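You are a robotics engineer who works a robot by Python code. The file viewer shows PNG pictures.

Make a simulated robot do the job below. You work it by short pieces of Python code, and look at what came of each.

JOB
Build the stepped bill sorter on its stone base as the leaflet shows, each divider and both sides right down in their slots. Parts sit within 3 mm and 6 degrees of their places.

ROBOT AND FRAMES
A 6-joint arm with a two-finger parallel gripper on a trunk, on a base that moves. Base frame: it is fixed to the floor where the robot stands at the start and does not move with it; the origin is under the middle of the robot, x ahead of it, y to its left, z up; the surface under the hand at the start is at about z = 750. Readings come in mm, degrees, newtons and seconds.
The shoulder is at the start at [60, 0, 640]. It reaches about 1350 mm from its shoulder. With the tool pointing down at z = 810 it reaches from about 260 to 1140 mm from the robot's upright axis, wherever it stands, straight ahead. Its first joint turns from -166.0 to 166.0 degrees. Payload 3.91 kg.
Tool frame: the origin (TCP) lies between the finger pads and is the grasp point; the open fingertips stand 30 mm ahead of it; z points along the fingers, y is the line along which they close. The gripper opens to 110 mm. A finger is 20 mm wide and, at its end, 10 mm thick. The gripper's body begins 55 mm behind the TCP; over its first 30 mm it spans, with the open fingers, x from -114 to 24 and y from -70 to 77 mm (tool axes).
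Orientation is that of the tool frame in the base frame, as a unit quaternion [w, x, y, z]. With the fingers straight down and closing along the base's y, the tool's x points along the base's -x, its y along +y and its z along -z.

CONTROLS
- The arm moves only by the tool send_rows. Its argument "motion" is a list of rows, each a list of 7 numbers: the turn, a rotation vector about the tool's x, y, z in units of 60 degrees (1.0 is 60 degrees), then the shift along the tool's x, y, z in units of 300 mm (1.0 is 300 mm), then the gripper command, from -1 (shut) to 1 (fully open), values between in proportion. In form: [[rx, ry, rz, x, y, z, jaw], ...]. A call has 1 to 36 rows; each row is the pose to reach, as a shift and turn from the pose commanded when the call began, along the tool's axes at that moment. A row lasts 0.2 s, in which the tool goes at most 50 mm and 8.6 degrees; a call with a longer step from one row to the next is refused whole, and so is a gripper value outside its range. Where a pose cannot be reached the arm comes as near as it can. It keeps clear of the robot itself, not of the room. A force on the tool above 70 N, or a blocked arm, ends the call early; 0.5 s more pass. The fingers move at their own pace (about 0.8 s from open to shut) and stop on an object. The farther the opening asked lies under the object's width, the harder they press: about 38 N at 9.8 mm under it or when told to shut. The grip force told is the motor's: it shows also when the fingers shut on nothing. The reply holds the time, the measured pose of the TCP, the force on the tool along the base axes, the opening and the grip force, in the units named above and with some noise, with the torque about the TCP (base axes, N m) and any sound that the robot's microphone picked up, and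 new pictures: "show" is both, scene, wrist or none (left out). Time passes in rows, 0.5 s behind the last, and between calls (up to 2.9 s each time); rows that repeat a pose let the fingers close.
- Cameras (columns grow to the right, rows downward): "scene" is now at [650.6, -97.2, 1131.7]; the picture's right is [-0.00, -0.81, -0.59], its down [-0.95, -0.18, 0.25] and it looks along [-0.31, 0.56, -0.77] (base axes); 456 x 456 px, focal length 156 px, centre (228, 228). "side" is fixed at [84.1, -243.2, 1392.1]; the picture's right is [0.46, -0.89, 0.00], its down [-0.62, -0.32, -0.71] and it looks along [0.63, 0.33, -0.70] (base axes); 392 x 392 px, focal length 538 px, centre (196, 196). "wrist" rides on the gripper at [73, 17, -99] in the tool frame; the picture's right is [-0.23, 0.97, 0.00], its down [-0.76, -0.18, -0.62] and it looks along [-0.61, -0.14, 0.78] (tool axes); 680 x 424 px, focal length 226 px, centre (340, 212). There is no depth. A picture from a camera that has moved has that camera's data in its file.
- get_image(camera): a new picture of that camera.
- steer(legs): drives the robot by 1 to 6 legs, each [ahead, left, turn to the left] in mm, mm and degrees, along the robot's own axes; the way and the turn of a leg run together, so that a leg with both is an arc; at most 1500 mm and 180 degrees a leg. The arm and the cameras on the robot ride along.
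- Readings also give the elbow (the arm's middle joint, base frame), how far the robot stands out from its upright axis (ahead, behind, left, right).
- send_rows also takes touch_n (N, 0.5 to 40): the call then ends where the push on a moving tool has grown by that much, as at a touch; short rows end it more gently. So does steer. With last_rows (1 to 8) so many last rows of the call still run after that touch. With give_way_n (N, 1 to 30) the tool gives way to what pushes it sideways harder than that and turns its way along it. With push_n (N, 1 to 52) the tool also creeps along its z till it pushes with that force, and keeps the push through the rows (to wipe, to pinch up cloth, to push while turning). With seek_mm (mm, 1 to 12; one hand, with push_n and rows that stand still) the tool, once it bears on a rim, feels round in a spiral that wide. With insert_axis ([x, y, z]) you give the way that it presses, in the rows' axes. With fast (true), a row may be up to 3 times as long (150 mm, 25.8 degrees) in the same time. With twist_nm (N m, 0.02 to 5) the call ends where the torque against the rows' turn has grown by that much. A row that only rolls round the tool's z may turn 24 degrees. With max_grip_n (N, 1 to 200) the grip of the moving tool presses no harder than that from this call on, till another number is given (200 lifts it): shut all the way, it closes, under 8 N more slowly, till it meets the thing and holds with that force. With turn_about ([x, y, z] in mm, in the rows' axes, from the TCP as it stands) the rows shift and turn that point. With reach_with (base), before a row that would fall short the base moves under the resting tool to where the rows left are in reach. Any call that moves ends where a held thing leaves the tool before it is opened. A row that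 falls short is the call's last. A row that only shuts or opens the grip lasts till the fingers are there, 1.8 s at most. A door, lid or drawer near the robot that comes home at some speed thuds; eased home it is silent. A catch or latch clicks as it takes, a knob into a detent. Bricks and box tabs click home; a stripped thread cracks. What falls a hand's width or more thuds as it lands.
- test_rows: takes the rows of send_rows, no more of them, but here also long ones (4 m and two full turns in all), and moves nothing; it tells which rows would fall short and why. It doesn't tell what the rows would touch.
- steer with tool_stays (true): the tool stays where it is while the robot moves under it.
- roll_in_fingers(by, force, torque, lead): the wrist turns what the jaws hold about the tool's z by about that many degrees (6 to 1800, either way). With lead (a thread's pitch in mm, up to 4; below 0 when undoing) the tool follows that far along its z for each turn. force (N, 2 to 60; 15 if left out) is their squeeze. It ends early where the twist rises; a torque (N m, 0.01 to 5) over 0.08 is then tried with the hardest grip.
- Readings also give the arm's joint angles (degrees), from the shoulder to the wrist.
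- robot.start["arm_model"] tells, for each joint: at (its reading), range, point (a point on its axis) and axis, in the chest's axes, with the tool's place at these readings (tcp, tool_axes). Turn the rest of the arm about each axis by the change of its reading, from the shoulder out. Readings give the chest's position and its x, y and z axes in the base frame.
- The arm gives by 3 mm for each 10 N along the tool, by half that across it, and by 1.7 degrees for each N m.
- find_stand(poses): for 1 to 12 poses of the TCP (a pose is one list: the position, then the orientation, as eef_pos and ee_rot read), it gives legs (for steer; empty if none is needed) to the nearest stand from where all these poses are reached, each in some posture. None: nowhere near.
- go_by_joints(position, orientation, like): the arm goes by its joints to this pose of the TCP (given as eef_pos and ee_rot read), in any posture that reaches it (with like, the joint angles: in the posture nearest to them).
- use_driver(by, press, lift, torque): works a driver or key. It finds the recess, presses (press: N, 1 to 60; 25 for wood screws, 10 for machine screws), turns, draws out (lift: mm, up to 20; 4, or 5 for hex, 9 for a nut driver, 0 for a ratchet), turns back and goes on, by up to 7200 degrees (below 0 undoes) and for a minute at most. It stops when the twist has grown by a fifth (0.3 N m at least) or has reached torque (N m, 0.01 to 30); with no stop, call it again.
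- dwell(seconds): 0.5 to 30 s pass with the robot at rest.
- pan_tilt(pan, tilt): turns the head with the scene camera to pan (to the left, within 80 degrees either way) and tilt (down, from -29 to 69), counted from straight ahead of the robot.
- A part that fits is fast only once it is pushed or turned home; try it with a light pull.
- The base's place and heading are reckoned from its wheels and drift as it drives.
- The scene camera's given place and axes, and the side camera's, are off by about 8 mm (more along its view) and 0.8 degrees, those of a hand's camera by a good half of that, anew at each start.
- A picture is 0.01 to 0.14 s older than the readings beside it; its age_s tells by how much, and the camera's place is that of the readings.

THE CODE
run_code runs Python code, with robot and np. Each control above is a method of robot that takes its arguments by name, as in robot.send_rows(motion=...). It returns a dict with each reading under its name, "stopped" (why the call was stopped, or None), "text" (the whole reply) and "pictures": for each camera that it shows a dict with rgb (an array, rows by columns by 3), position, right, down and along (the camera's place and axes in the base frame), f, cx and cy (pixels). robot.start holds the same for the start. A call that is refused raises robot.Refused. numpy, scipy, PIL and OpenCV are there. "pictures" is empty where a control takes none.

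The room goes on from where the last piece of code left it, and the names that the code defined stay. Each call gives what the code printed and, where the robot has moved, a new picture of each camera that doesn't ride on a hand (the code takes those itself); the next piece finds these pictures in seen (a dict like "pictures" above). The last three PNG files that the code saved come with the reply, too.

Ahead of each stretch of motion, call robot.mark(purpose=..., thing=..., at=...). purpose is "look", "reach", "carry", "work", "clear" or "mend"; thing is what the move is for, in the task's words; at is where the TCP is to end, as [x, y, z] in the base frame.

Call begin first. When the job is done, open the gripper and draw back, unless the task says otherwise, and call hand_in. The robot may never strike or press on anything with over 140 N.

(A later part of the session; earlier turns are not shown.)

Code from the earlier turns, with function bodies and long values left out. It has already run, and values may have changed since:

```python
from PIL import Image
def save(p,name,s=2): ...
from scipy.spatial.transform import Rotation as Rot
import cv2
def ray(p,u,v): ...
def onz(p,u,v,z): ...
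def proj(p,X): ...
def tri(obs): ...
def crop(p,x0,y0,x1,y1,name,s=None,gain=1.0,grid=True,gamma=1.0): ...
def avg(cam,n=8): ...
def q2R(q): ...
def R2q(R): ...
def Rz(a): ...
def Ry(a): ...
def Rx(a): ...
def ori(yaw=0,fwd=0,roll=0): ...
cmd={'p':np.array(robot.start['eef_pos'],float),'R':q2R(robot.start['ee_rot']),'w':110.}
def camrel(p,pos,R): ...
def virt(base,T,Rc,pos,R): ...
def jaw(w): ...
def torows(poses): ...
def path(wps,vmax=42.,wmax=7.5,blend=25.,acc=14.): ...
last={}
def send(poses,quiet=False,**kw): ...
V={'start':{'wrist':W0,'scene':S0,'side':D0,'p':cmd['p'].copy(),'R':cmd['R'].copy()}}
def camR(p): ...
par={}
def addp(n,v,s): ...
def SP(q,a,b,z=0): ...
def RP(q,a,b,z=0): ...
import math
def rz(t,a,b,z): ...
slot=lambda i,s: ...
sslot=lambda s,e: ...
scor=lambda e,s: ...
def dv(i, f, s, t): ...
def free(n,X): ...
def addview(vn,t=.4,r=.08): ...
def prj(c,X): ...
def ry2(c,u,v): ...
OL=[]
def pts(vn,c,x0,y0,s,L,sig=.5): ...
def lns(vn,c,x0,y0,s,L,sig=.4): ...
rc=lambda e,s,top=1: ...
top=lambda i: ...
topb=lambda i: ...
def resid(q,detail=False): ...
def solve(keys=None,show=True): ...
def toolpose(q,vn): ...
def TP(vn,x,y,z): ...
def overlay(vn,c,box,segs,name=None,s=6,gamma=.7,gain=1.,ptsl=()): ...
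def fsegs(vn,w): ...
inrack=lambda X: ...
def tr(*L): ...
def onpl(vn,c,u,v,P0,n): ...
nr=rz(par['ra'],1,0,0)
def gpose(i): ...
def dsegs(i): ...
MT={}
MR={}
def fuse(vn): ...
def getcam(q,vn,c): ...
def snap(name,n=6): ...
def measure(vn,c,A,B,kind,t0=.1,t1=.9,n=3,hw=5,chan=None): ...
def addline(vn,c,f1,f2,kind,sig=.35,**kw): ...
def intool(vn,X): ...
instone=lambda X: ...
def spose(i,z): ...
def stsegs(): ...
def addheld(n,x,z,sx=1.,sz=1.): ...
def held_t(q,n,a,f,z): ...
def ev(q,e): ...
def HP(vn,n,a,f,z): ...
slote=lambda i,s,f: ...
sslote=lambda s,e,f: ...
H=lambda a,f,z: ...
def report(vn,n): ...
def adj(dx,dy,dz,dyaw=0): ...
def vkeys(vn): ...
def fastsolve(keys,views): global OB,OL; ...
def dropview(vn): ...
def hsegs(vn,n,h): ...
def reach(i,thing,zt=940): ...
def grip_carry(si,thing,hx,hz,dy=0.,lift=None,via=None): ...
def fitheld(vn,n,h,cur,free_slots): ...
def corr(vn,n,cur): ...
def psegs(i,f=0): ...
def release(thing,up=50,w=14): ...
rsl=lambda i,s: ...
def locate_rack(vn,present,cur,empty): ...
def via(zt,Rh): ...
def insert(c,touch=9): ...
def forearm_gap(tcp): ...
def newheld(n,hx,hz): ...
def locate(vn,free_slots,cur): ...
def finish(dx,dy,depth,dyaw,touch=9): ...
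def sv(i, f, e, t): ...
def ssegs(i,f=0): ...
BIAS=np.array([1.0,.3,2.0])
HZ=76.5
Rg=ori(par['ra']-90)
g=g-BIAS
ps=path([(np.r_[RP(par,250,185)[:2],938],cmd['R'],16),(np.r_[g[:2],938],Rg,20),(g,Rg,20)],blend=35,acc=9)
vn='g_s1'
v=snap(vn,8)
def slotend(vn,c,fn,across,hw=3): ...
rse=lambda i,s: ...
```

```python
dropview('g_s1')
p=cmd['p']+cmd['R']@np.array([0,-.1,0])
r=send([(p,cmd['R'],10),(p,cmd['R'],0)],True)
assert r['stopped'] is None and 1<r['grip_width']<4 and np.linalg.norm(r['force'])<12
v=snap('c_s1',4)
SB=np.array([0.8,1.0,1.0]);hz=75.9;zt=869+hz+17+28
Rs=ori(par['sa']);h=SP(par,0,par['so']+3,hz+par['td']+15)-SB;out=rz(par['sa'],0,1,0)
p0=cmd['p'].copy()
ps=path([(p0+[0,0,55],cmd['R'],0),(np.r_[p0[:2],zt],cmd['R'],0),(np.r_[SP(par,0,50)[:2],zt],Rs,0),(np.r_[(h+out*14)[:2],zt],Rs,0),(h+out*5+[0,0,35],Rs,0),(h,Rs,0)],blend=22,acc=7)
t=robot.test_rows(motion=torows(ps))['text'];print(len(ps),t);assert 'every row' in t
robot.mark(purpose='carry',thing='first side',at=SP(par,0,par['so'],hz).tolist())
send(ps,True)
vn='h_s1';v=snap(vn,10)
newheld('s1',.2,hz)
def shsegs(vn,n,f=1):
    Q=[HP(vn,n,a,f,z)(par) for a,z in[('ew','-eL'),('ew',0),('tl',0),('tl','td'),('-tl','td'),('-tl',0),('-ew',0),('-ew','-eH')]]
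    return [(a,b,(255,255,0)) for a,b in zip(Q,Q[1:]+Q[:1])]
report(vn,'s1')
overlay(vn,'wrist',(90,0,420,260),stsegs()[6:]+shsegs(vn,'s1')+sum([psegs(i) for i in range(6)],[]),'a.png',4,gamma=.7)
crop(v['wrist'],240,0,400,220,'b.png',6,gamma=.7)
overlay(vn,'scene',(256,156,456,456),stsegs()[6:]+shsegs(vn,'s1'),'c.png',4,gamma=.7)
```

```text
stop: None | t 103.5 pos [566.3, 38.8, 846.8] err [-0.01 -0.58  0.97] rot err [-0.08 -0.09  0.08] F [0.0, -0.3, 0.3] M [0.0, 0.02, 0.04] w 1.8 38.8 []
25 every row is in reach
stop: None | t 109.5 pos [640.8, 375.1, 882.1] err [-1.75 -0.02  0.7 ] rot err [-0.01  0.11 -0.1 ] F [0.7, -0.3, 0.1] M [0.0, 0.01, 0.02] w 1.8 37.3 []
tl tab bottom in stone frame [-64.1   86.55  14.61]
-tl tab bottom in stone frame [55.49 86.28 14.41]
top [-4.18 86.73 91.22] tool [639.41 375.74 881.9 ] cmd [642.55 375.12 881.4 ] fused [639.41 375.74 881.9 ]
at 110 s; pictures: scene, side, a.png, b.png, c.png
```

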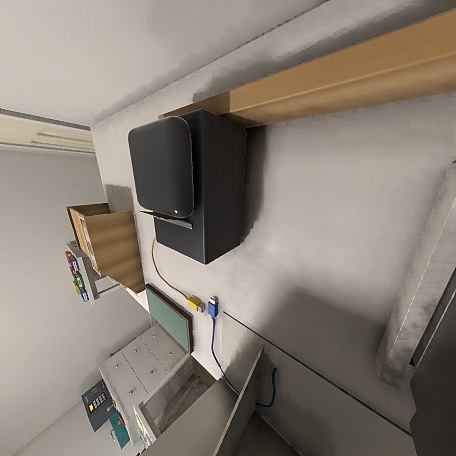

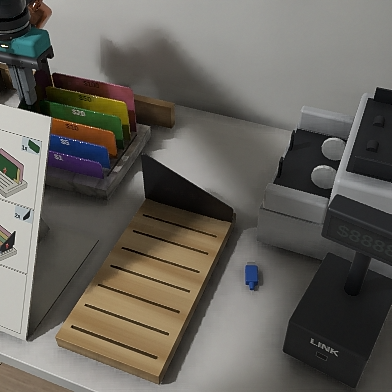

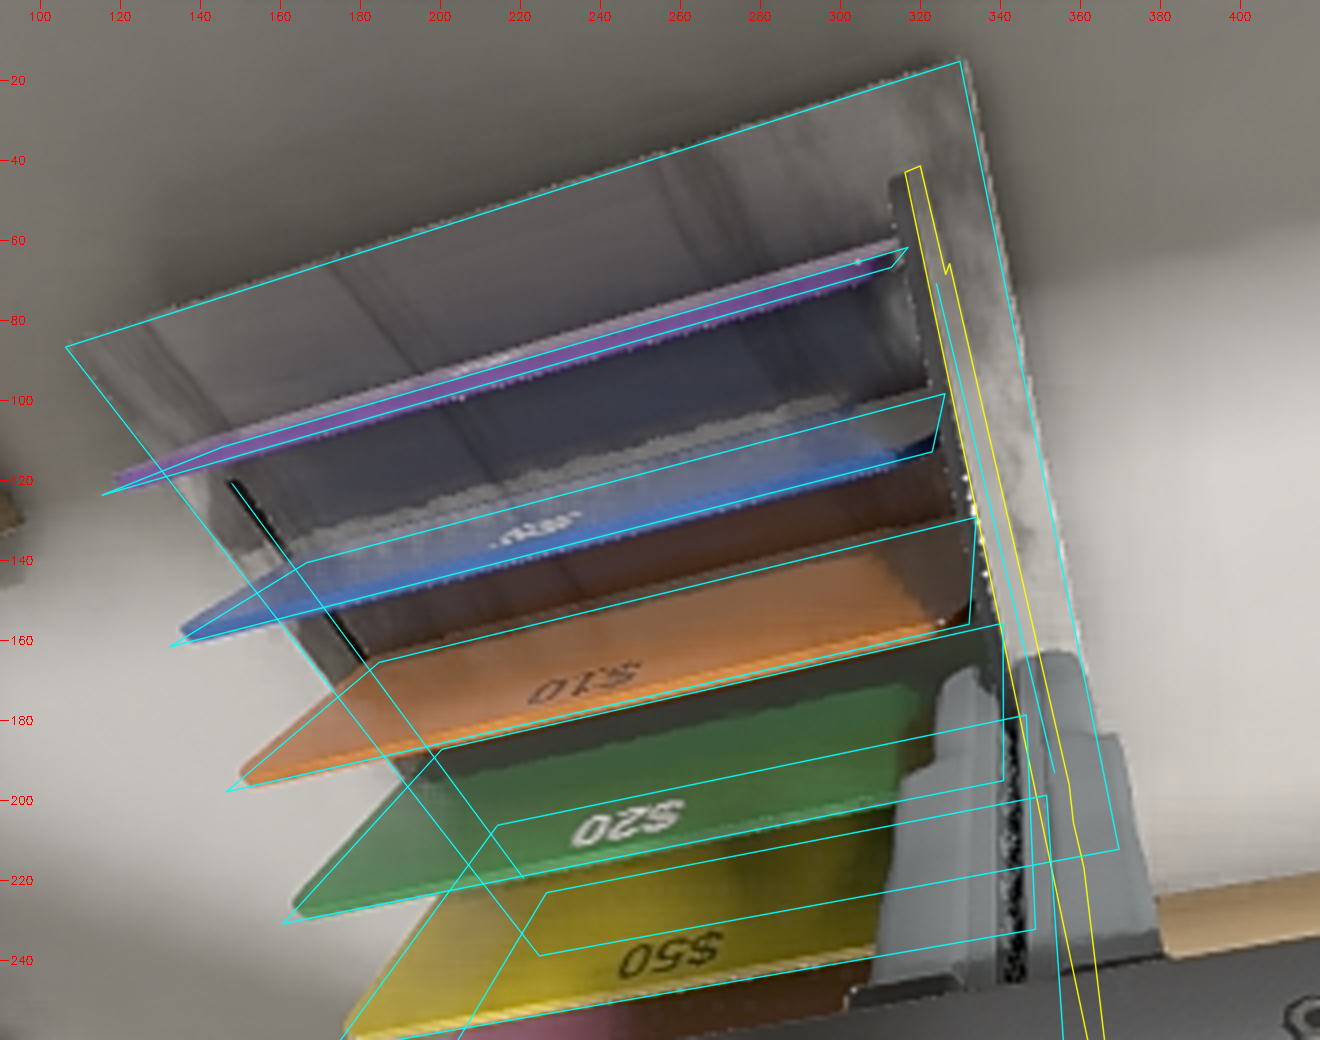

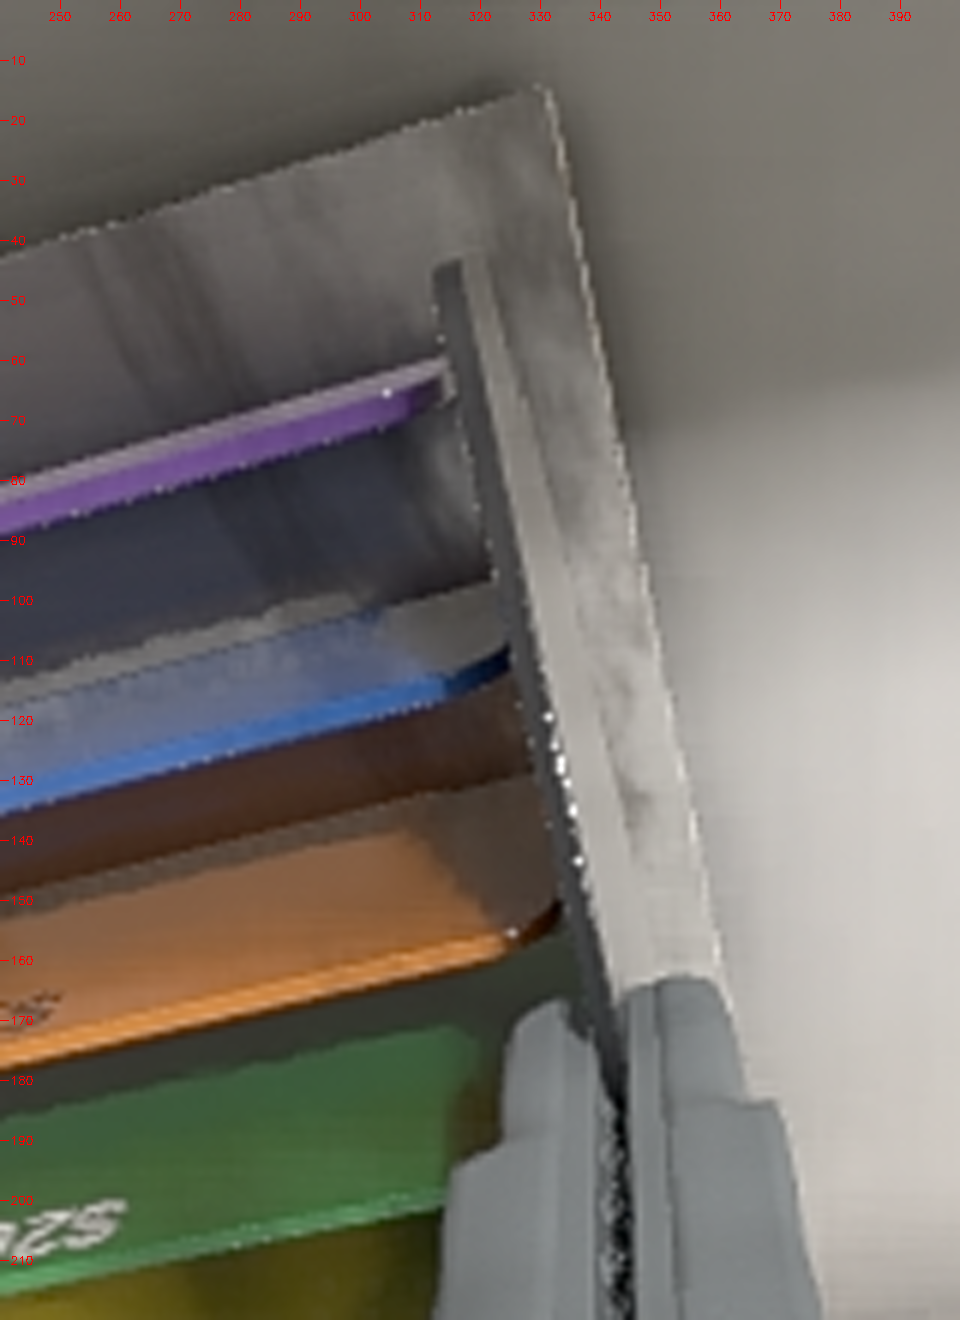

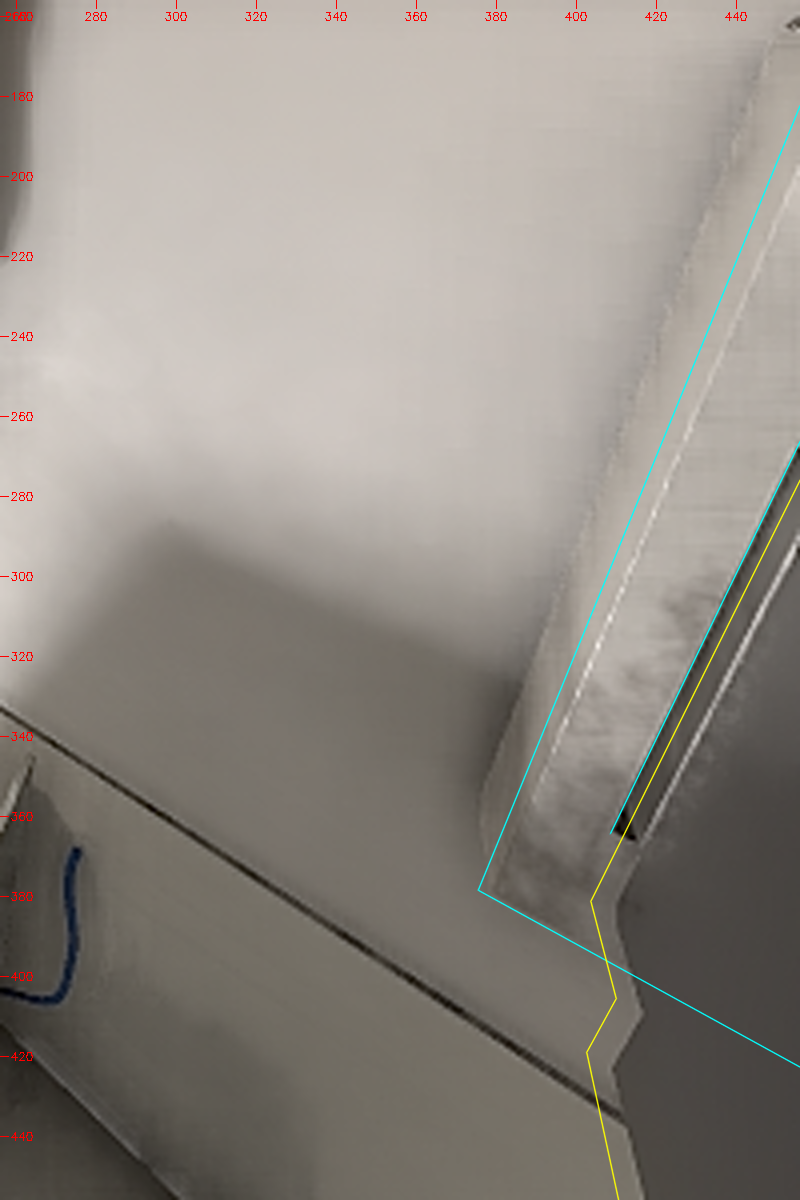

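```python
for n,v in V.items():
    o=[]
    for c in MT:
        T,Rc=camrel(v[c],v['p0'],v['R0']); o+=[T-MT[c],Rot.from_matrix(MR[c].T@Rc).as_rotvec(degrees=True)]
    print(n,*o)
ims=[]
for n in['h_pink','h_purple','c_s1','h_s1']:
    crop(V[n]['scene'],376,336,456,456,'_t.jpg.bmp',5,gamma=.5); ims.append(np.array(Image.open('_t.jpg.bmp')))
Image.fromarray(np.hstack(ims)).save('a.png')
v2=snap('h_s1b',4);print(v2['scene']['position'],V['h_s1']['scene']['position'],np.abs(v2['scene']['rgb']-V['h_s1']['scene']['rgb']).mean())
```

```text
start [-1.7   0.65 -0.07] [ 0.12  0.03 -0.07] [-0.73  0.6   0.72] [-0.09  0.02 -0.03]
leaf [-0.25  0.51  0.18] [-0.03 -0.18  0.05] [-0.31 -0.28 -0.04] [0.09 0.07 0.12]
pre_pink [0.15 0.21 0.2 ] [-0.05  0.02  0.06] [0.37 0.53 0.12] [ 0.03 -0.01  0.02]
g_pink [ 0.1  -0.73 -0.38] [ 0.07  0.16 -0.11] [-0.05 -0.24 -0.08] [-0.13 -0.06 -0.14]
c_pink [ 0.54 -0.08 -1.18] [ 0.04  0.02 -0.15] [ 0.09  0.27 -0.38] [-0.12  0.03 -0.11]
h_pink [ 0.35  0.09 -0.5 ] [-0.04  0.01 -0.04] [0.58 1.07 0.03] [ 0.02  0.02 -0.07]
m_pink [ 0.31  0.34 -1.72] [ 0.   -0.02 -0.03] [ 0.58  0.69 -0.97] [-0.04 -0.05  0.01]
i_pink [ 0.77 -0.2  -1.71] [ 0.02 -0.02  0.05] [ 0.17  0.04 -0.17] [-0.03 -0.08  0.1 ]
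r_pink [ 0.78 -0.32 -1.12] [0.03 0.09 0.03] [0.68 0.46 0.04] [-0.03 -0.06 -0.1 ]
g_yellow [ 1.68  2.19 -1.43] [-0.05 -0.12 -0.03] [ 1.14  1.28 -0.7 ] [0.02 0.12 0.02]
h_yellow [-0.18 -1.95 -0.34] [ 0.2  -0.   -0.27] [-0.49  0.09  1.2 ] [-0.2   0.1   0.01]
h_yellow2 [-0.18 -1.95 -0.34] [ 0.2  -0.   -0.27] [-0.49  0.09  1.2 ] [-0.2   0.1   0.01]
i_yellow [-0.1   0.91  1.44] [-0.14 -0.01 -0.08] [-0.03  0.81  0.5 ] [ 0.04  0.05 -0.1 ]
i_yellow2 [1.55 0.74 0.65] [-0.13 -0.08  0.01] [1.17 1.59 0.9 ] [ 0.07  0.08 -0.1 ]
i_yellow3 [1.19 1.06 0.75] [-0.12  0.12 -0.01] [1.18 1.57 0.91] [ 0.07  0.02 -0.08]
r_yellow [ 0.83  0.22 -1.56] [ 0.05 -0.06 -0.02] [ 0.74  0.91 -0.39] [-0.02  0.01 -0.02]
g_green [ 0.87  1.13 -1.21] [ 0.07 -0.12 -0.08] [ 0.63  1.27 -0.27] [-0.08  0.06  0.05]
h_green [ 0.22  0.5  -1.8 ] [-0.13 -0.18 -0.07] [ 0.23  0.63 -0.17] [-0.    0.11  0.  ]
i_green [ 0.23  1.36 -1.42] [ 0.02 -0.07 -0.02] [ 0.14  0.95 -0.17] [ 0.01  0.01 -0.01]
r_green [ 0.3   0.61 -1.11] [ 0.12 -0.09 -0.05] [0.25 0.43 0.03] [-0.02  0.08  0.03]
g_orange [-0.72 -0.52 -3.35] [-0.03 -0.04  0.03] [ 0.42  0.13 -1.3 ] [-0.02  0.04 -0.04]
h_orange [ 0.79 -1.11 -0.88] [ 0.03  0.07 -0.12] [ 0.19  0.68 -0.68] [-0.14  0.01 -0.08]
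i_orange [-0.37  0.84 -0.88] [-0.03 -0.08 -0.09] [0.39 0.71 0.32] [-0.07  0.11 -0.09]
r_orange [ 0.69  0.15 -1.  ] [ 0.05 -0.03 -0.17] [0.17 1.83 0.63] [-0.1   0.07 -0.08]
g_blue [ 0.56  0.38 -0.33] [-0.1  -0.06 -0.09] [1.27 1.27 0.24] [-0.05  0.03 -0.11]
h_blue [ 0.23 -1.13 -0.32] [-0.12  0.02 -0.07] [-0.22  1.13 -0.17] [ 0.    0.03 -0.19]
i_blue [ 0.6   1.11 -1.23] [-0.03 -0.05  0.02] [-0.11  1.04 -0.1 ] [-0.02  0.09 -0.03]
r_blue [-0.7   0.26 -0.48] [ 0.   -0.01 -0.11] [ 0.01  1.34 -0.37] [-0.09  0.02 -0.  ]
g_purple [ 0.1  -0.8  -0.29] [ 0.   -0.03 -0.13] [ 0.52  0.82 -0.17] [-0.05  0.08 -0.05]
h_purple [ 0.7  -0.66 -2.4 ] [-0.03  0.1  -0.14] [ 0.27  0.33 -0.57] [-0.11 -0.01 -0.2 ]
i_purple [-0.05  0.54 -2.07] [ 0.05  0.11 -0.17] [-0.32  1.2  -0.61] [-0.13  0.05 -0.17]
i_purple2 [ 0.68  1.07 -2.48] [ 0.09 -0.15  0.02] [ 0.27  1.58 -0.28] [-0.08  0.04  0.08]
r_purple [ 0.74  0.12 -1.39] [-0.04 -0.06 -0.  ] [-0.5   0.3   0.33] [ 0.02  0.04 -0.  ]
g_s1 [-0.12  0.4  -0.93] [ 0.01 -0.04  0.06] [ 0.17  1.16 -0.05] [ 0.02  0.   -0.01]
c_s1 [ 1.32  1.31 -0.46] [-0.01 -0.09 -0.09] [0.16 1.32 0.11] [0.01 0.08 0.02]
h_s1 [2.97 1.3  0.08] [-0.05 -0.05 -0.03] [0.97 1.28 0.57] [-0.01  0.07 -0.03]
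[709.5 446.2 927.8] [709.5 446.2 927.8] 0.37002093
at 110 s; pictures: a.png
```

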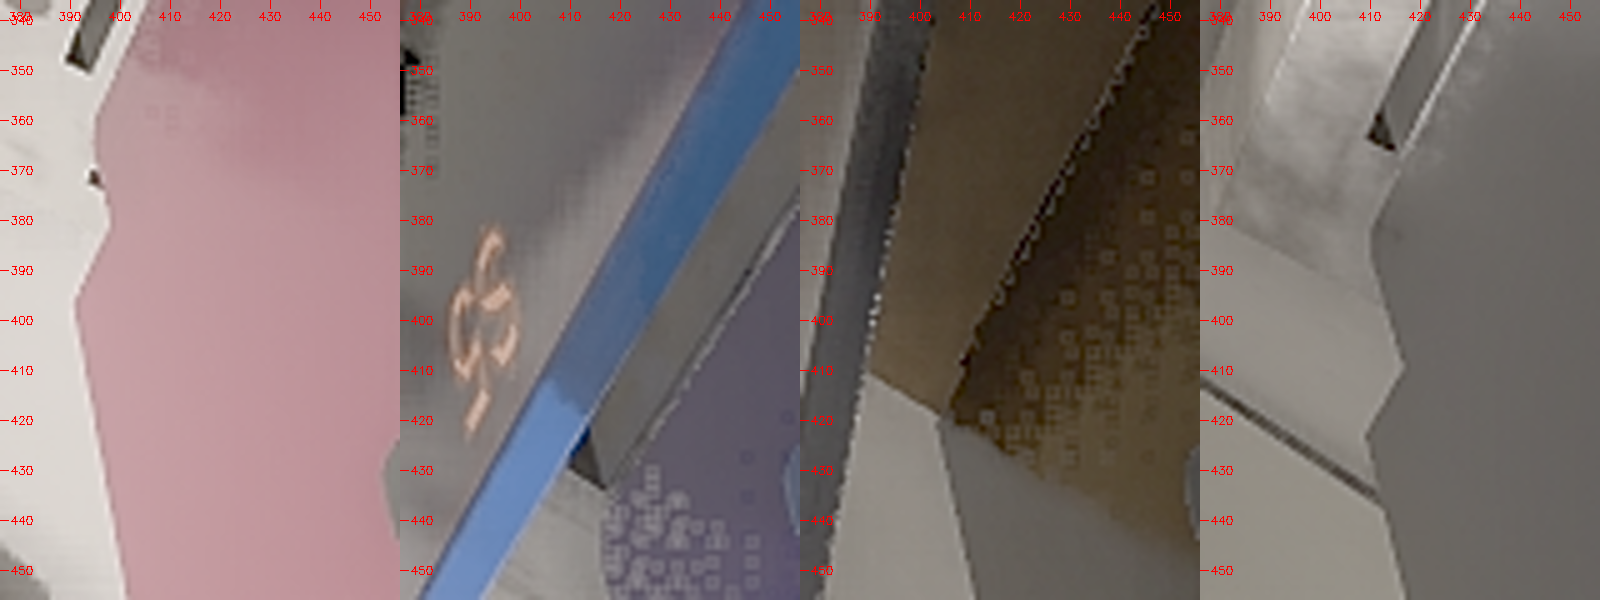

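```python
def shift(a,b,c,box):
    x0,y0,x1,y1=box
    A,B=[V[n][c]['rgb'][y0:y1,x0:x1].mean(2).astype(np.float64) for n in(a,b)]
    return np.round(cv2.phaseCorrelate(A,B,cv2.createHanningWindow(A.shape[::-1],cv2.CV_64F))[0],2)
for n in['leaf','h_pink','c_s1','h_s1']: print(n,shift('start',n,'wrist',(270,320,400,400)),shift('start',n,'wrist',(400,240,440,272)))
ims=[]
for n in['c_s1','h_s1']:
    crop(V[n]['wrist'],295,30,385,230,'_t.jpg.bmp',6,gamma=.6); ims.append(np.array(Image.open('_t.jpg.bmp')))
Image.fromarray(np.hstack(ims)).save('a.png')
ims=[]
for n in['start','leaf']:
    crop(V[n]['scene'],280,310,350,400,'_t.jpg.bmp',8,gamma=.6); ims.append(np.array(Image.open('_t.jpg.bmp')))
Image.fromarray(np.hstack(ims)).save('b.png')
print('counter',shift('start','h_s1','side',(255,100,392,250)),'pole',shift('start','h_s1','side',(280,250,392,392)),'leaflet',shift('start','h_s1','side',(0,125,50,340)))
overlay('h_s1','side',(0,0,170,210),stsegs()[6:]+shsegs('h_s1','s1',-1)+sum([psegs(i,1) for i in range(6)],[]),'c.png',6,gamma=.7)
```

```text
leaf [0.49 0.02] [-0.44  0.2 ]
h_pink [0.53 0.02] [-0.39  0.09]
c_s1 [0.53 0.01] [-0.53  0.26]
h_s1 [0.49 0.02] [-0.75  0.25]
counter [0.03 0.02] pole [0.03 0.05] leaflet [0. 0.]
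at 110 s; pictures: a.png, b.png, c.png
```

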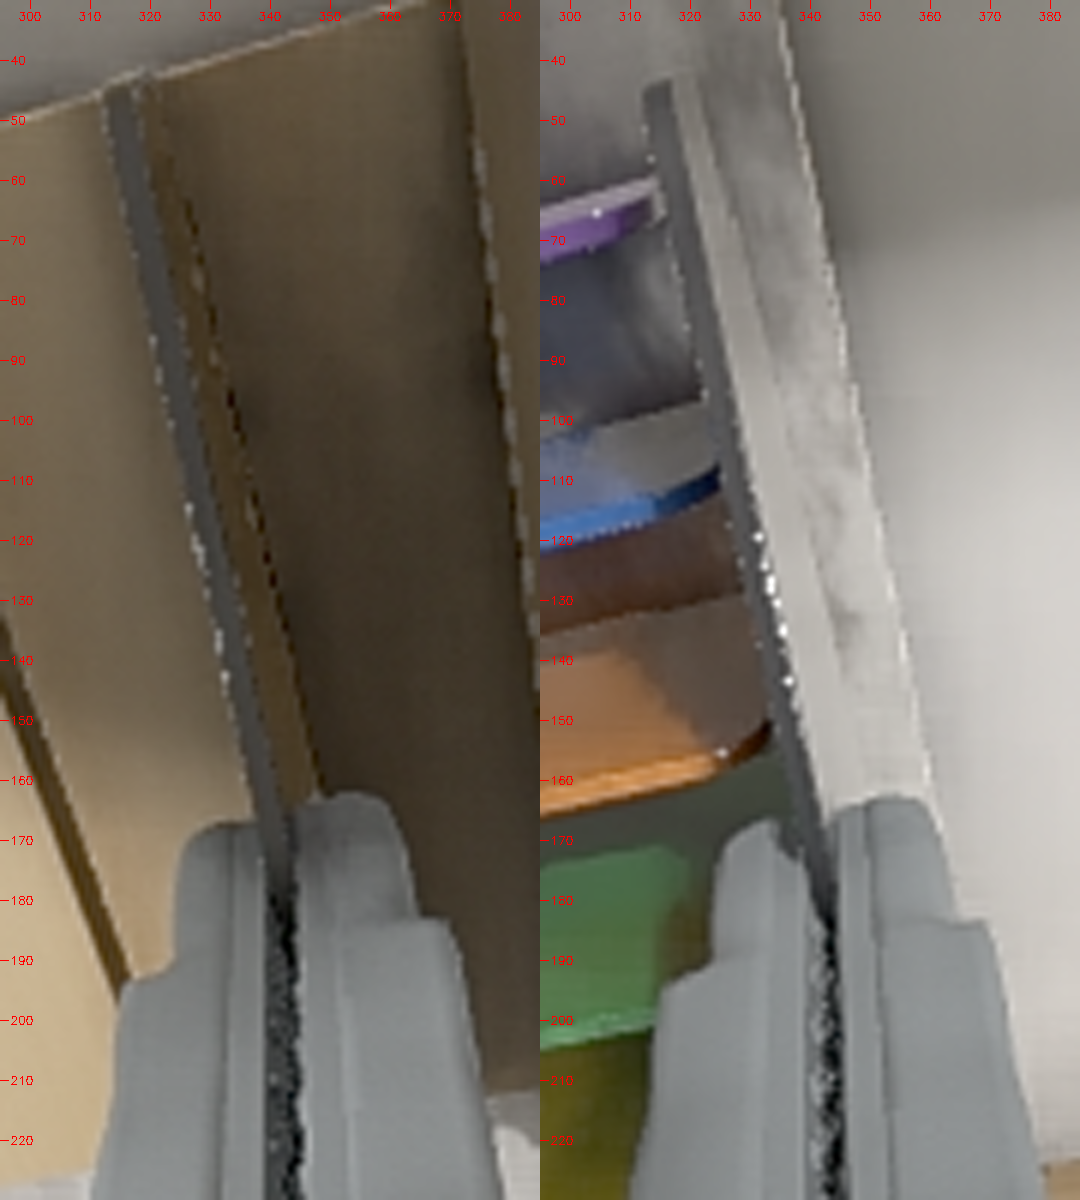

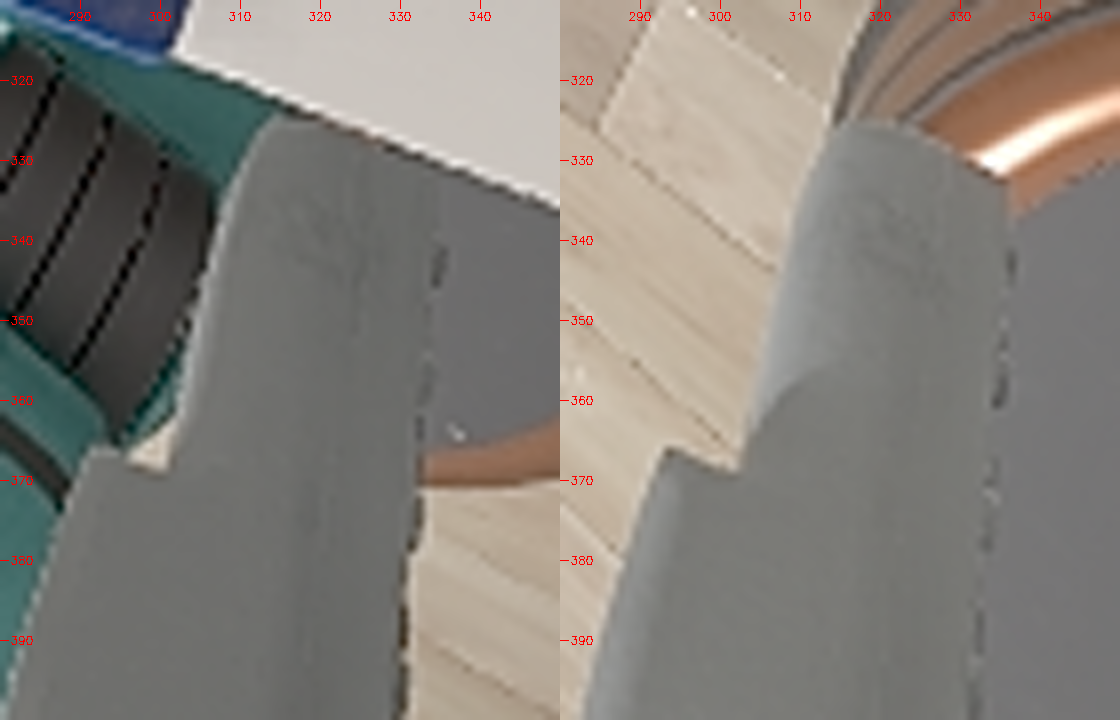

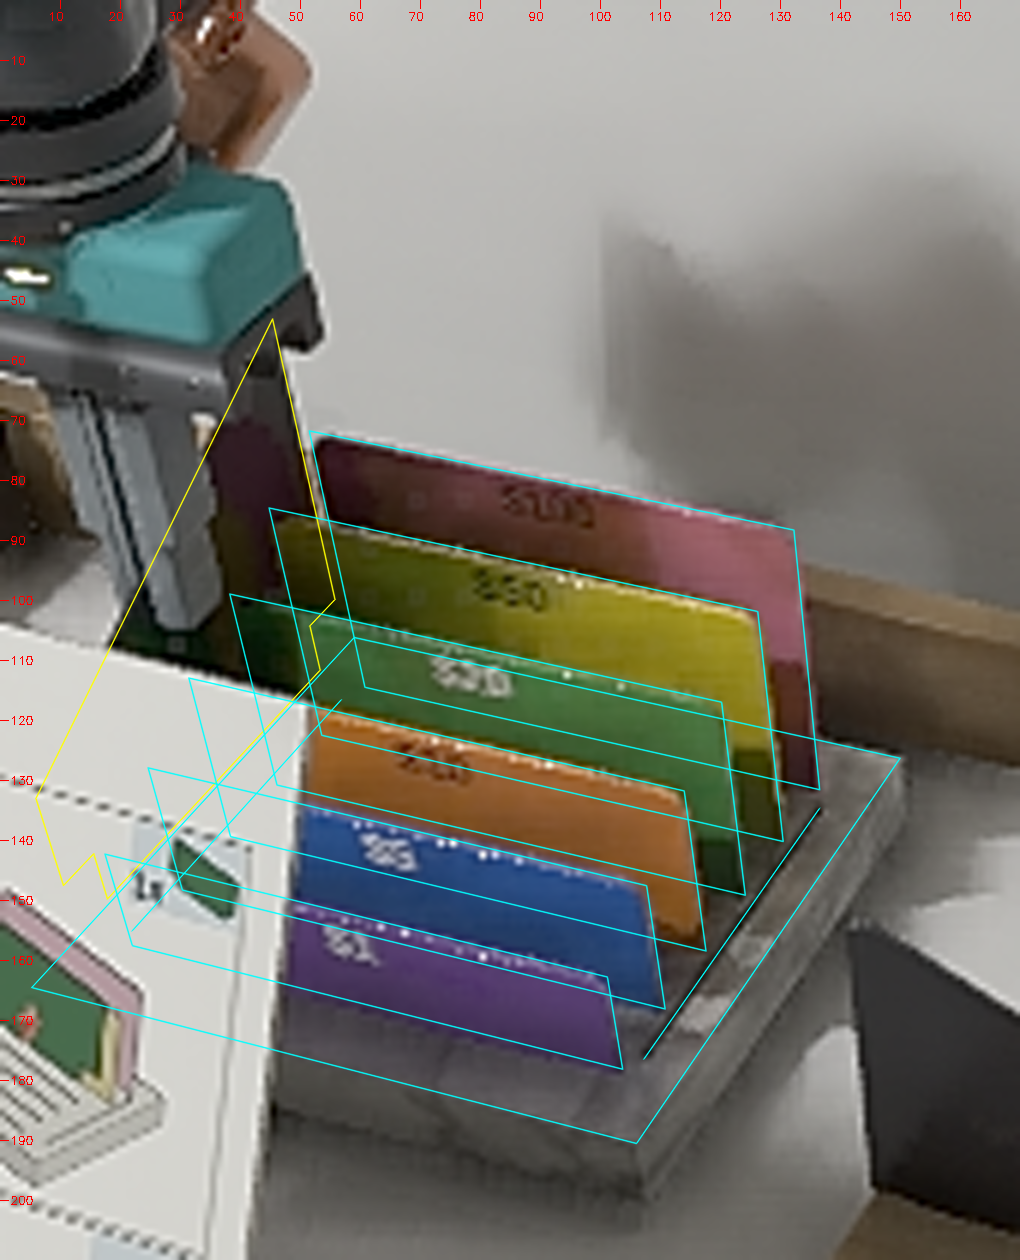

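```python
SPf=lambda a,b,z=0:(lambda q:SP(q,a,b,z))
for n in['h_pink','m_pink','h_yellow','h_green']:
    o=[]
    for A,B,t0,t1 in[(scor(-1,1),scor(-1,-1),.25,.8),(scor(-1,1),scor(1,1),.15,.4)]:
        m=measure(n,'wrist',A(par),B(par),'edge',t0=t0,t1=t1,n=2,hw=3)
        o+=[instone(onpl(n,'wrist',*uv,SP(par,0,0),np.array([0,0,1.])))[:2] for uv,_,_ in m]
    print(n,*o)
def locate_left(vn):
    for it in range(2):
        dropview(vn);o=[]
        o.append(addline(vn,'wrist',SPf(-91.9,85),SPf(-91.9,-85),'edge',t0=0,t1=1,n=3,hw=3,sig=.5))
        o.append(addline(vn,'wrist',SPf(-85,96.8),SPf(10,96.8),'bright',t0=0,t1=1,n=3,hw=4,sig=.5))
        o.append(addline(vn,'wrist',SPf(-59.5,-par['so']),SPf(-48,-par['so']),'dark',t0=0,t1=1,n=1,hw=5,sig=.25))
        o.append(slotend(vn,'wrist',sslot(-1,-1),out))
        o.append(addline(vn,'wrist',SPf(-67.42-1.5,70),SPf(-67.42-1.5,-70),'edge',t0=0,t1=1,n=3,hw=2,sig=.5))
        o.append(addline(vn,'wrist',SPf(-13.48,60,par['h3']),SPf(-13.48,-65,par['h3']),'bright',t0=0,t1=1,n=3,hw=6,sig=.6,chan=[1,0,-1]))
        o.append(addline(vn,'wrist',SPf(-13.48-1.4,-par['dw'],15),SPf(-13.48-1.4,-par['dw'],48),'edge',t0=0,t1=1,n=1,hw=3,sig=.6))
        o.append(addline(vn,'wrist',SPf(13.48-1.4,-par['dw'],22),SPf(13.48-1.4,-par['dw'],60),'edge',t0=0,t1=1,n=1,hw=3,sig=.6))
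        if it: print(*o,sep='\n')
        fastsolve(vkeys(vn),[vn])
vn='h_s1';addview(vn,.9,.1);locate_left(vn);report(vn,'s1');print('tcp',instone(toolpose(par,vn)[0]))
H=lambda a,f,z:HP(vn,'s1',a,f,z)
print('top edge',measure(vn,'wrist',H('ew',1,'-eL')(par),H('-ew',1,'-eH')(par),'edge',t0=.05,t1=.4,n=3,hw=3))
print('end',measure(vn,'wrist',H('ew',-1,-25)(par),H('ew',1,-25)(par),'edge',t0=0.1,t1=.9,n=1,hw=3))
print('bottom',measure(vn,'wrist',H(55,1,'td')(par),H(0,1,'td')(par),'edge',t0=0,t1=1,n=2,hw=2))
```

```text
h_pink [-91.67  23.59] [-91.7 -29.8] [-52.66  96.74] [-29.74  96.58]
m_pink [-91.72  23.61] [-91.76 -29.79] [-52.63  96.79] [-29.71  96.72]
h_yellow [-91.69  23.73] [-91.71 -29.69] [-52.63  96.81] [-29.7   96.75]
h_green [-91.75  23.86] [-91.77 -29.6 ] [-52.63  96.77] [-29.7   96.72]
n 16 rms px 0.19 []
[(-0.3, 36.4), (0.0, 33.4), (-0.1, 26.9)]
[(-0.3, 1.3), (-0.1, 1.3), (0.0, 1.3)]
[(0.1, 2.9)]
[0.1]
[(0.2, 71.0), (0.1, 74.7), (0.2, 63.0)]
[(0.1, 4.3), (0.1, 4.2), (0.3, 3.8)]
[(-0.2, 64.7)]
[(0.2, 105.7)]
n 16 rms px 0.19 []
tl tab bottom in stone frame [-63.48  86.07  14.56]
-tl tab bottom in stone frame [56.1  85.86 14.36]
top [-3.56 86.27 91.17] tool [640.08 375.37 881.86] cmd [642.55 375.12 881.4 ] fused [639.41 375.74 881.9 ]
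tcp [ -3.33  86.02 107.07]
top edge [(array([323.96,  78.88]), np.float64(-0.1570494550254583), np.float32(66.82695)), (array([330.65, 115.52]), np.float64(0.8495809164723358), np.float32(77.86731)), (array([338.25, 149.45]), np.float64(0.39983721377985754), np.float32(86.22426))]
end [(array([315.  ,  43.57]), np.float64(0.21183672890534402), np.float32(37.893757))]
bottom [(array([333.71,  92.06]), np.float64(-0.27953788263331897), np.float32(16.54612)), (array([341.61, 126.74]), np.float64(-0.23148421739395075), np.float32(29.26378))]
at 110 s; pictures: none, as the robot has not moved
```

```python
dropview('h_s1')
p,R=adj(3.1,-2.4,-5.5,.08)
send(path([(p,R,0)],acc=4),True)
vn='m_s1';v=snap(vn,8);addview(vn,.9,.1);locate_left(vn);report(vn,'s1');print('tcp',instone(toolpose(par,vn)[0]))
a=overlay(vn,'wrist',(270,0,390,220),[],None,5,gamma=.7);b=overlay(vn,'scene',(356,236,456,456),[],None,5,gamma=.7)
Image.fromarray(np.hstack([a,b])).save('a.png')
```

```text
stop: None | t 110.4 pos [645.6, 372.7, 874.7] err [-0.34 -0.47 -1.2 ] rot err [-0.01  0.11 -0.18] F [-0.1, -0.4, -0.9] M [0.04, 0.04, 0.02] w 1.8 37.5 []
n 16 rms px 0.18 []
[(-0.3, 36.1), (-0.1, 32.6), (0.0, 28.0)]
[(-0.3, 1.3), (0.1, 1.3), (0.2, 1.3)]
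[(0.0, 3.0)]
[0.0]
[(0.1, 79.2), (0.2, 88.2), (0.2, 72.2)]
[(0.0, 4.4), (0.1, 4.4), (0.2, 4.0)]
[(-0.4, 62.4)]
[(-0.0, 104.6)]
n 16 rms px 0.19 []
tl tab bottom in stone frame [-58.52  83.1    8.23]
-tl tab bottom in stone frame [61.07 82.91  7.97]
top [ 1.45 83.36 84.81] tool [645.45 373.18 875.5 ] cmd [645.94 373.17 875.9 ] fused [645.16 373.22 875.12]
tcp [  1.68  83.12 100.71]
at 110 s; pictures: scene, side, a.png
```

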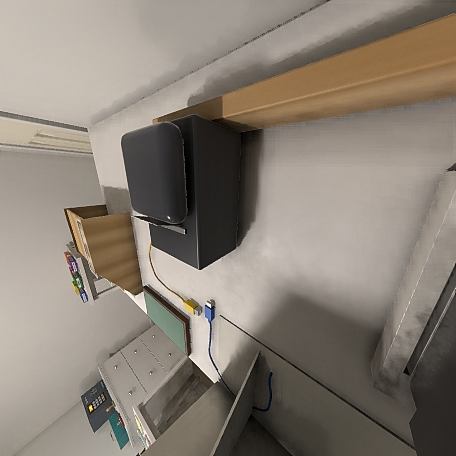

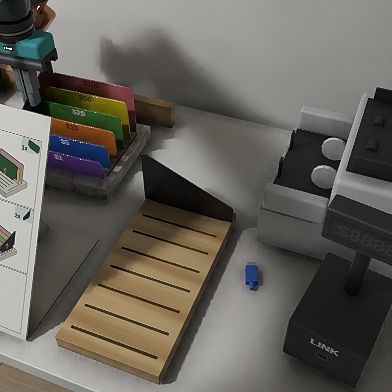

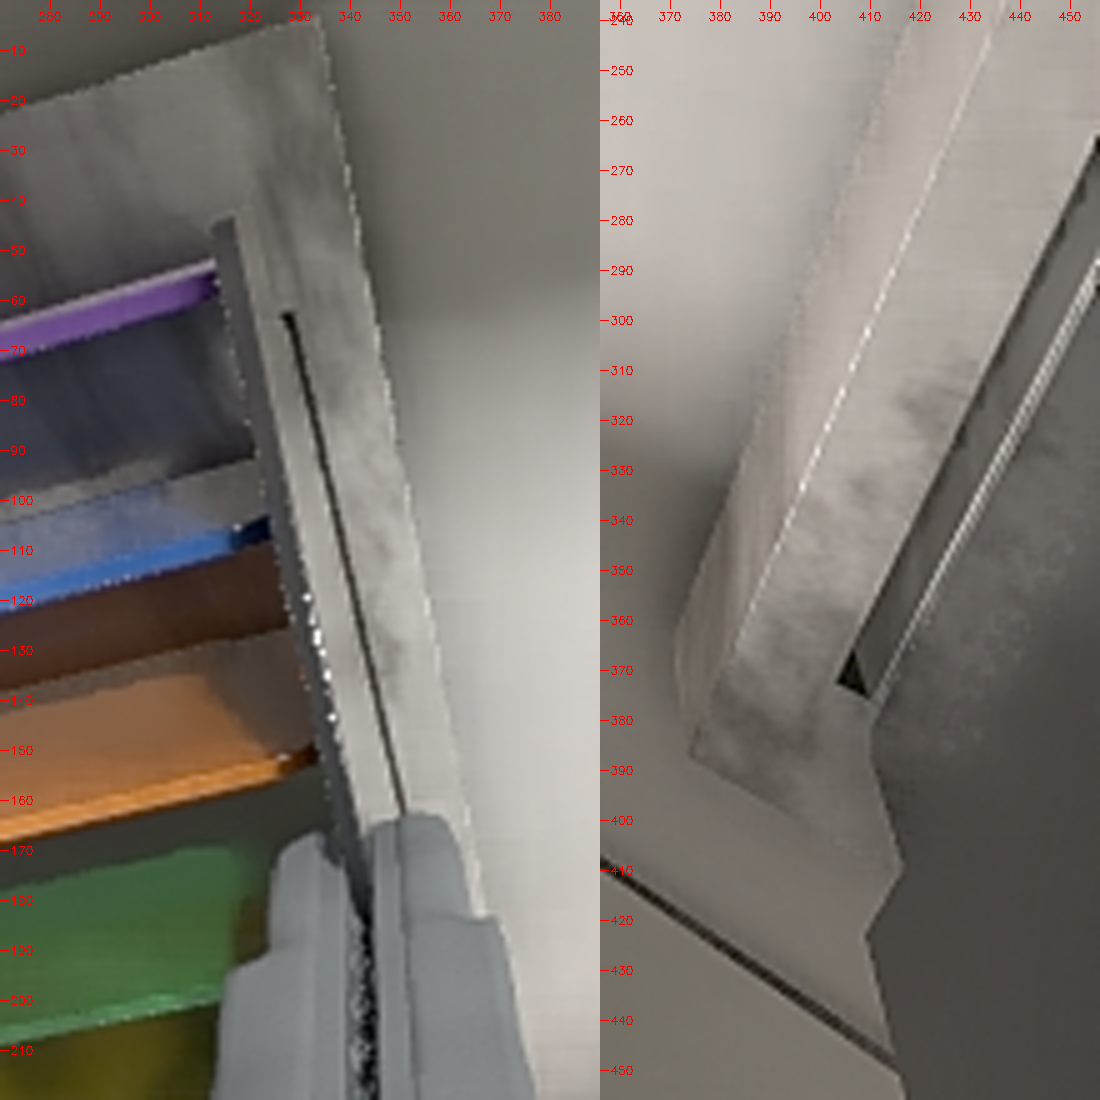

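```python
dropview('m_s1')
def insert2(dx,dy,hgt,dyaw,touch=9):
    p,R=adj(dx,dy,0,dyaw); z0=last['eef_pos'][2]
    ds=[1,hgt*.55,hgt-1.2]+[hgt+d for d in[0.3,2,4,7.5,11.5,15,17.5,19.5,21.5]]
    r=send([(p+[0,0,-d],R,0) for d in ds],True,touch_n=touch)
    if r['stopped']: cmd['R']=R; cmd['p']=np.r_[p[:2],r['eef_pos'][2]-max(0,r['force'][2]+.6)*.3]
    print('depth in slot',z0-r['eef_pos'][2]-hgt)
insert2(-1.6,.15,8.1,.08)
vn='i_s1';v=snap(vn,8);addview(vn,.9,.1);locate_left(vn);report(vn,'s1');print('tcp',instone(toolpose(par,vn)[0]));dropview(vn)
a=overlay(vn,'wrist',(250,0,400,240),[],None,5,gamma=.7);b=overlay(vn,'scene',(356,216,456,456),[],None,5,gamma=.7)
Image.fromarray(np.hstack([a,b])).save('a.png')
```

```text
stop: None | t 113.0 pos [645.3, 373.4, 849.9] err [0.96 0.3  3.6 ] rot err [ 0.12 -0.11 -0.26] F [1.4, 1.4, 4.8] M [0.04, -0.03, 0.03] w 1.8 38.1 []
depth in slot 16.700000000000067
n 16 rms px 0.19 []
[(-0.4, 37.3), (-0.1, 29.5), (0.1, 26.2)]
[(-0.3, 1.3), (0.0, 1.3), (0.1, 1.2)]
[(0.0, 3.4)]
[0.1]
[(0.1, 75.7), (0.1, 78.2), (0.3, 67.3)]
[(0.0, 4.6), (0.1, 4.6), (0.3, 4.1)]
[(-0.4, 80.0)]
[(0.1, 97.8)]
n 16 rms px 0.19 []
tl tab bottom in stone frame [-59.6   83.36 -17.22]
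-tl tab bottom in stone frame [ 59.98  83.15 -17.1 ]
top [ 0.11 83.4  59.55] tool [644.07 372.99 850.24] cmd [644.34 373.1  846.3 ] fused [643.89 373.33 850.04]
tcp [ 0.29 83.11 75.45]
at 113 s; pictures: scene, side, a.png
```

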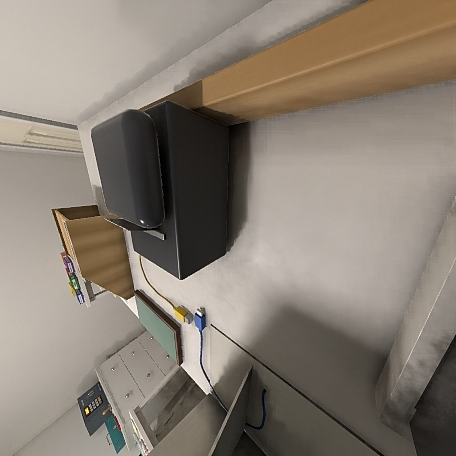

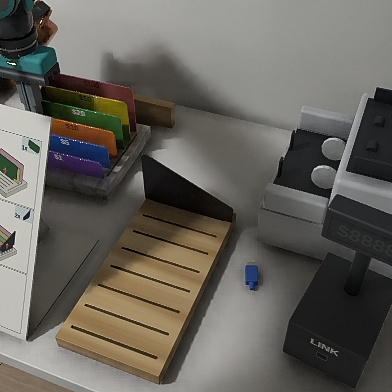

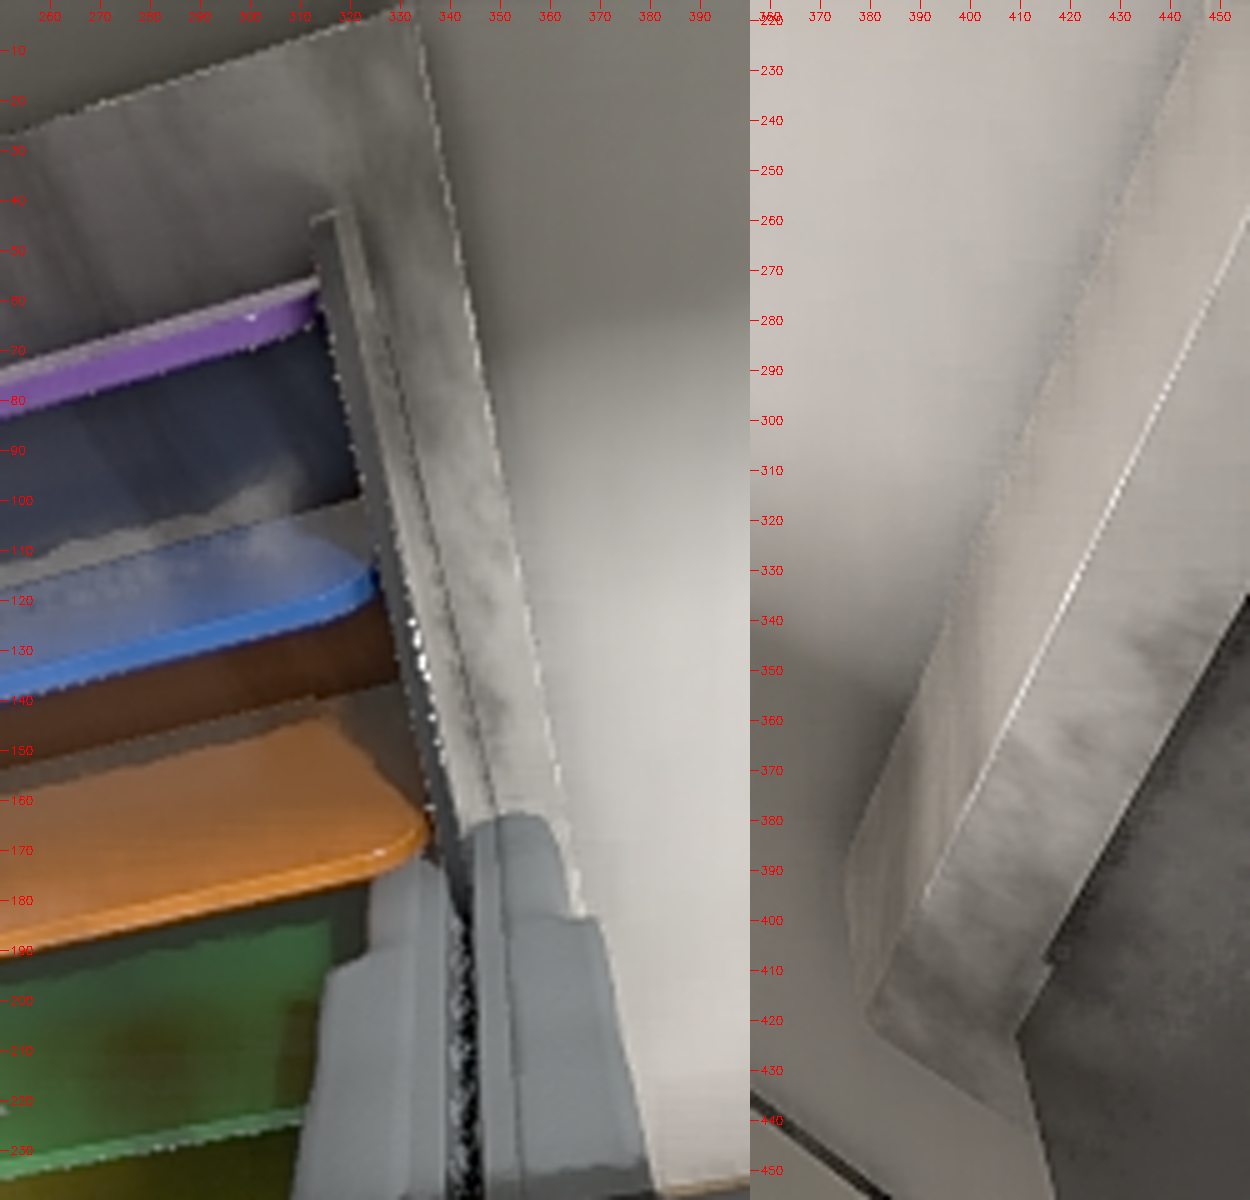

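```python
def release_side(thing,up=62,w=12.5):
    rel=np.clip((last['force'][2]+.6)*.4,0,4); p=cmd['p']+[0,0,rel]; t=p+[0,0,up]
    robot.mark(purpose='clear',thing=thing,at=t.tolist())
    ps=[(p,cmd['R'],w)]*2+[(p+[0,0,s],cmd['R'],w) for s in(5,13,23,36,52,up)]
    return send(ps,True)
r=release_side('first side');assert r['stopped'] is None
v=snap('r_s1',6)
BIAS=np.array([1.2,0,1.2])
g=RP(par,7*par['rp'],0,HZ);Rg=ori(par['ra']+90)
robot.mark(purpose='reach',thing='second side',at=g.tolist());g=g-BIAS
ps=path([(np.r_[SP(par,-5,60)[:2],945],cmd['R'],14),(np.r_[g[:2],945],Rg,20),(g,Rg,20)],blend=30,acc=9)
t=robot.test_rows(motion=torows(ps))['text'];print(len(ps),t);assert 'every row' in t
send(ps,True)
vn='g_s2';v=snap(vn,8);addview(vn,.9,.1)
for it in range(2):
    dropview(vn)
    for i in range(3,6): addline(vn,'wrist',rsl(i,-1),rsl(i,1),'dark',t0=.25,t1=.9,hw=9,n=2,sig=.2)
    for i in range(3,6): print(i,[slotend(vn,'wrist',rse(i,s),nr) for s in(1,-1)],end=' ')
    fastsolve(vkeys(vn),[vn])
print([intool(vn,sv(7,0,e,t)(par)) for e in(1,-1) for t in(0,1)],'bias',toolpose(par,vn)[0]-cmd['p'])
overlay(vn,'wrist',(200,0,630,280),fsegs(vn,last['grip_width'])+ssegs(7)+[(rse(i,1)(par),rse(i,-1)(par)) for i in range(7)],'a.png',3)
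a=overlay('g_s1','wrist',(290,20,390,220),[],None,6,gamma=.6);b=overlay(vn,'wrist',(290,20,390,220),[],None,6,gamma=.6)
Image.fromarray(np.hstack([a,b])).save('b.png')
```

```text
stop: None | t 115.1 pos [643.2, 373.5, 909.8] err [-1.14  0.4  -0.66] rot err [ 0.12 -0.11  0.2 ] F [-0.1, 0.1, -1.3] M [-0.01, -0.03, 0.0] w 12.6 0.0 []
19 every row is in reach
stop: None | t 119.3 pos [601.3, 42.7, 848.5] err [-0.82 -0.61  1.87] rot err [-0.33  0.15 -0.17] F [-0.4, -0.7, 1.0] M [0.0, -0.01, 0.01] w 18.6 0.0 []
3 [[-0.5], [-0.4]] 4 [[-0.5], [-0.5]] 5 [[-0.4], [-0.7]] n 12 rms px 0.22 []
3 [[0.1], [0.3]] 4 [[0.0], [0.1]] 5 [[-0.2], [0.0]] n 12 rms px 0.18 []
[array([-76.75,  -0.64,  77.15]), array([-76.29,  -0.31, -20.85]), array([73.25, -0.96, 77.84]), array([73.39, -0.86, 46.84])] bias [ 0.8  -1.44  2.2 ]
at 119 s; pictures: scene, side, a.png, b.png
```

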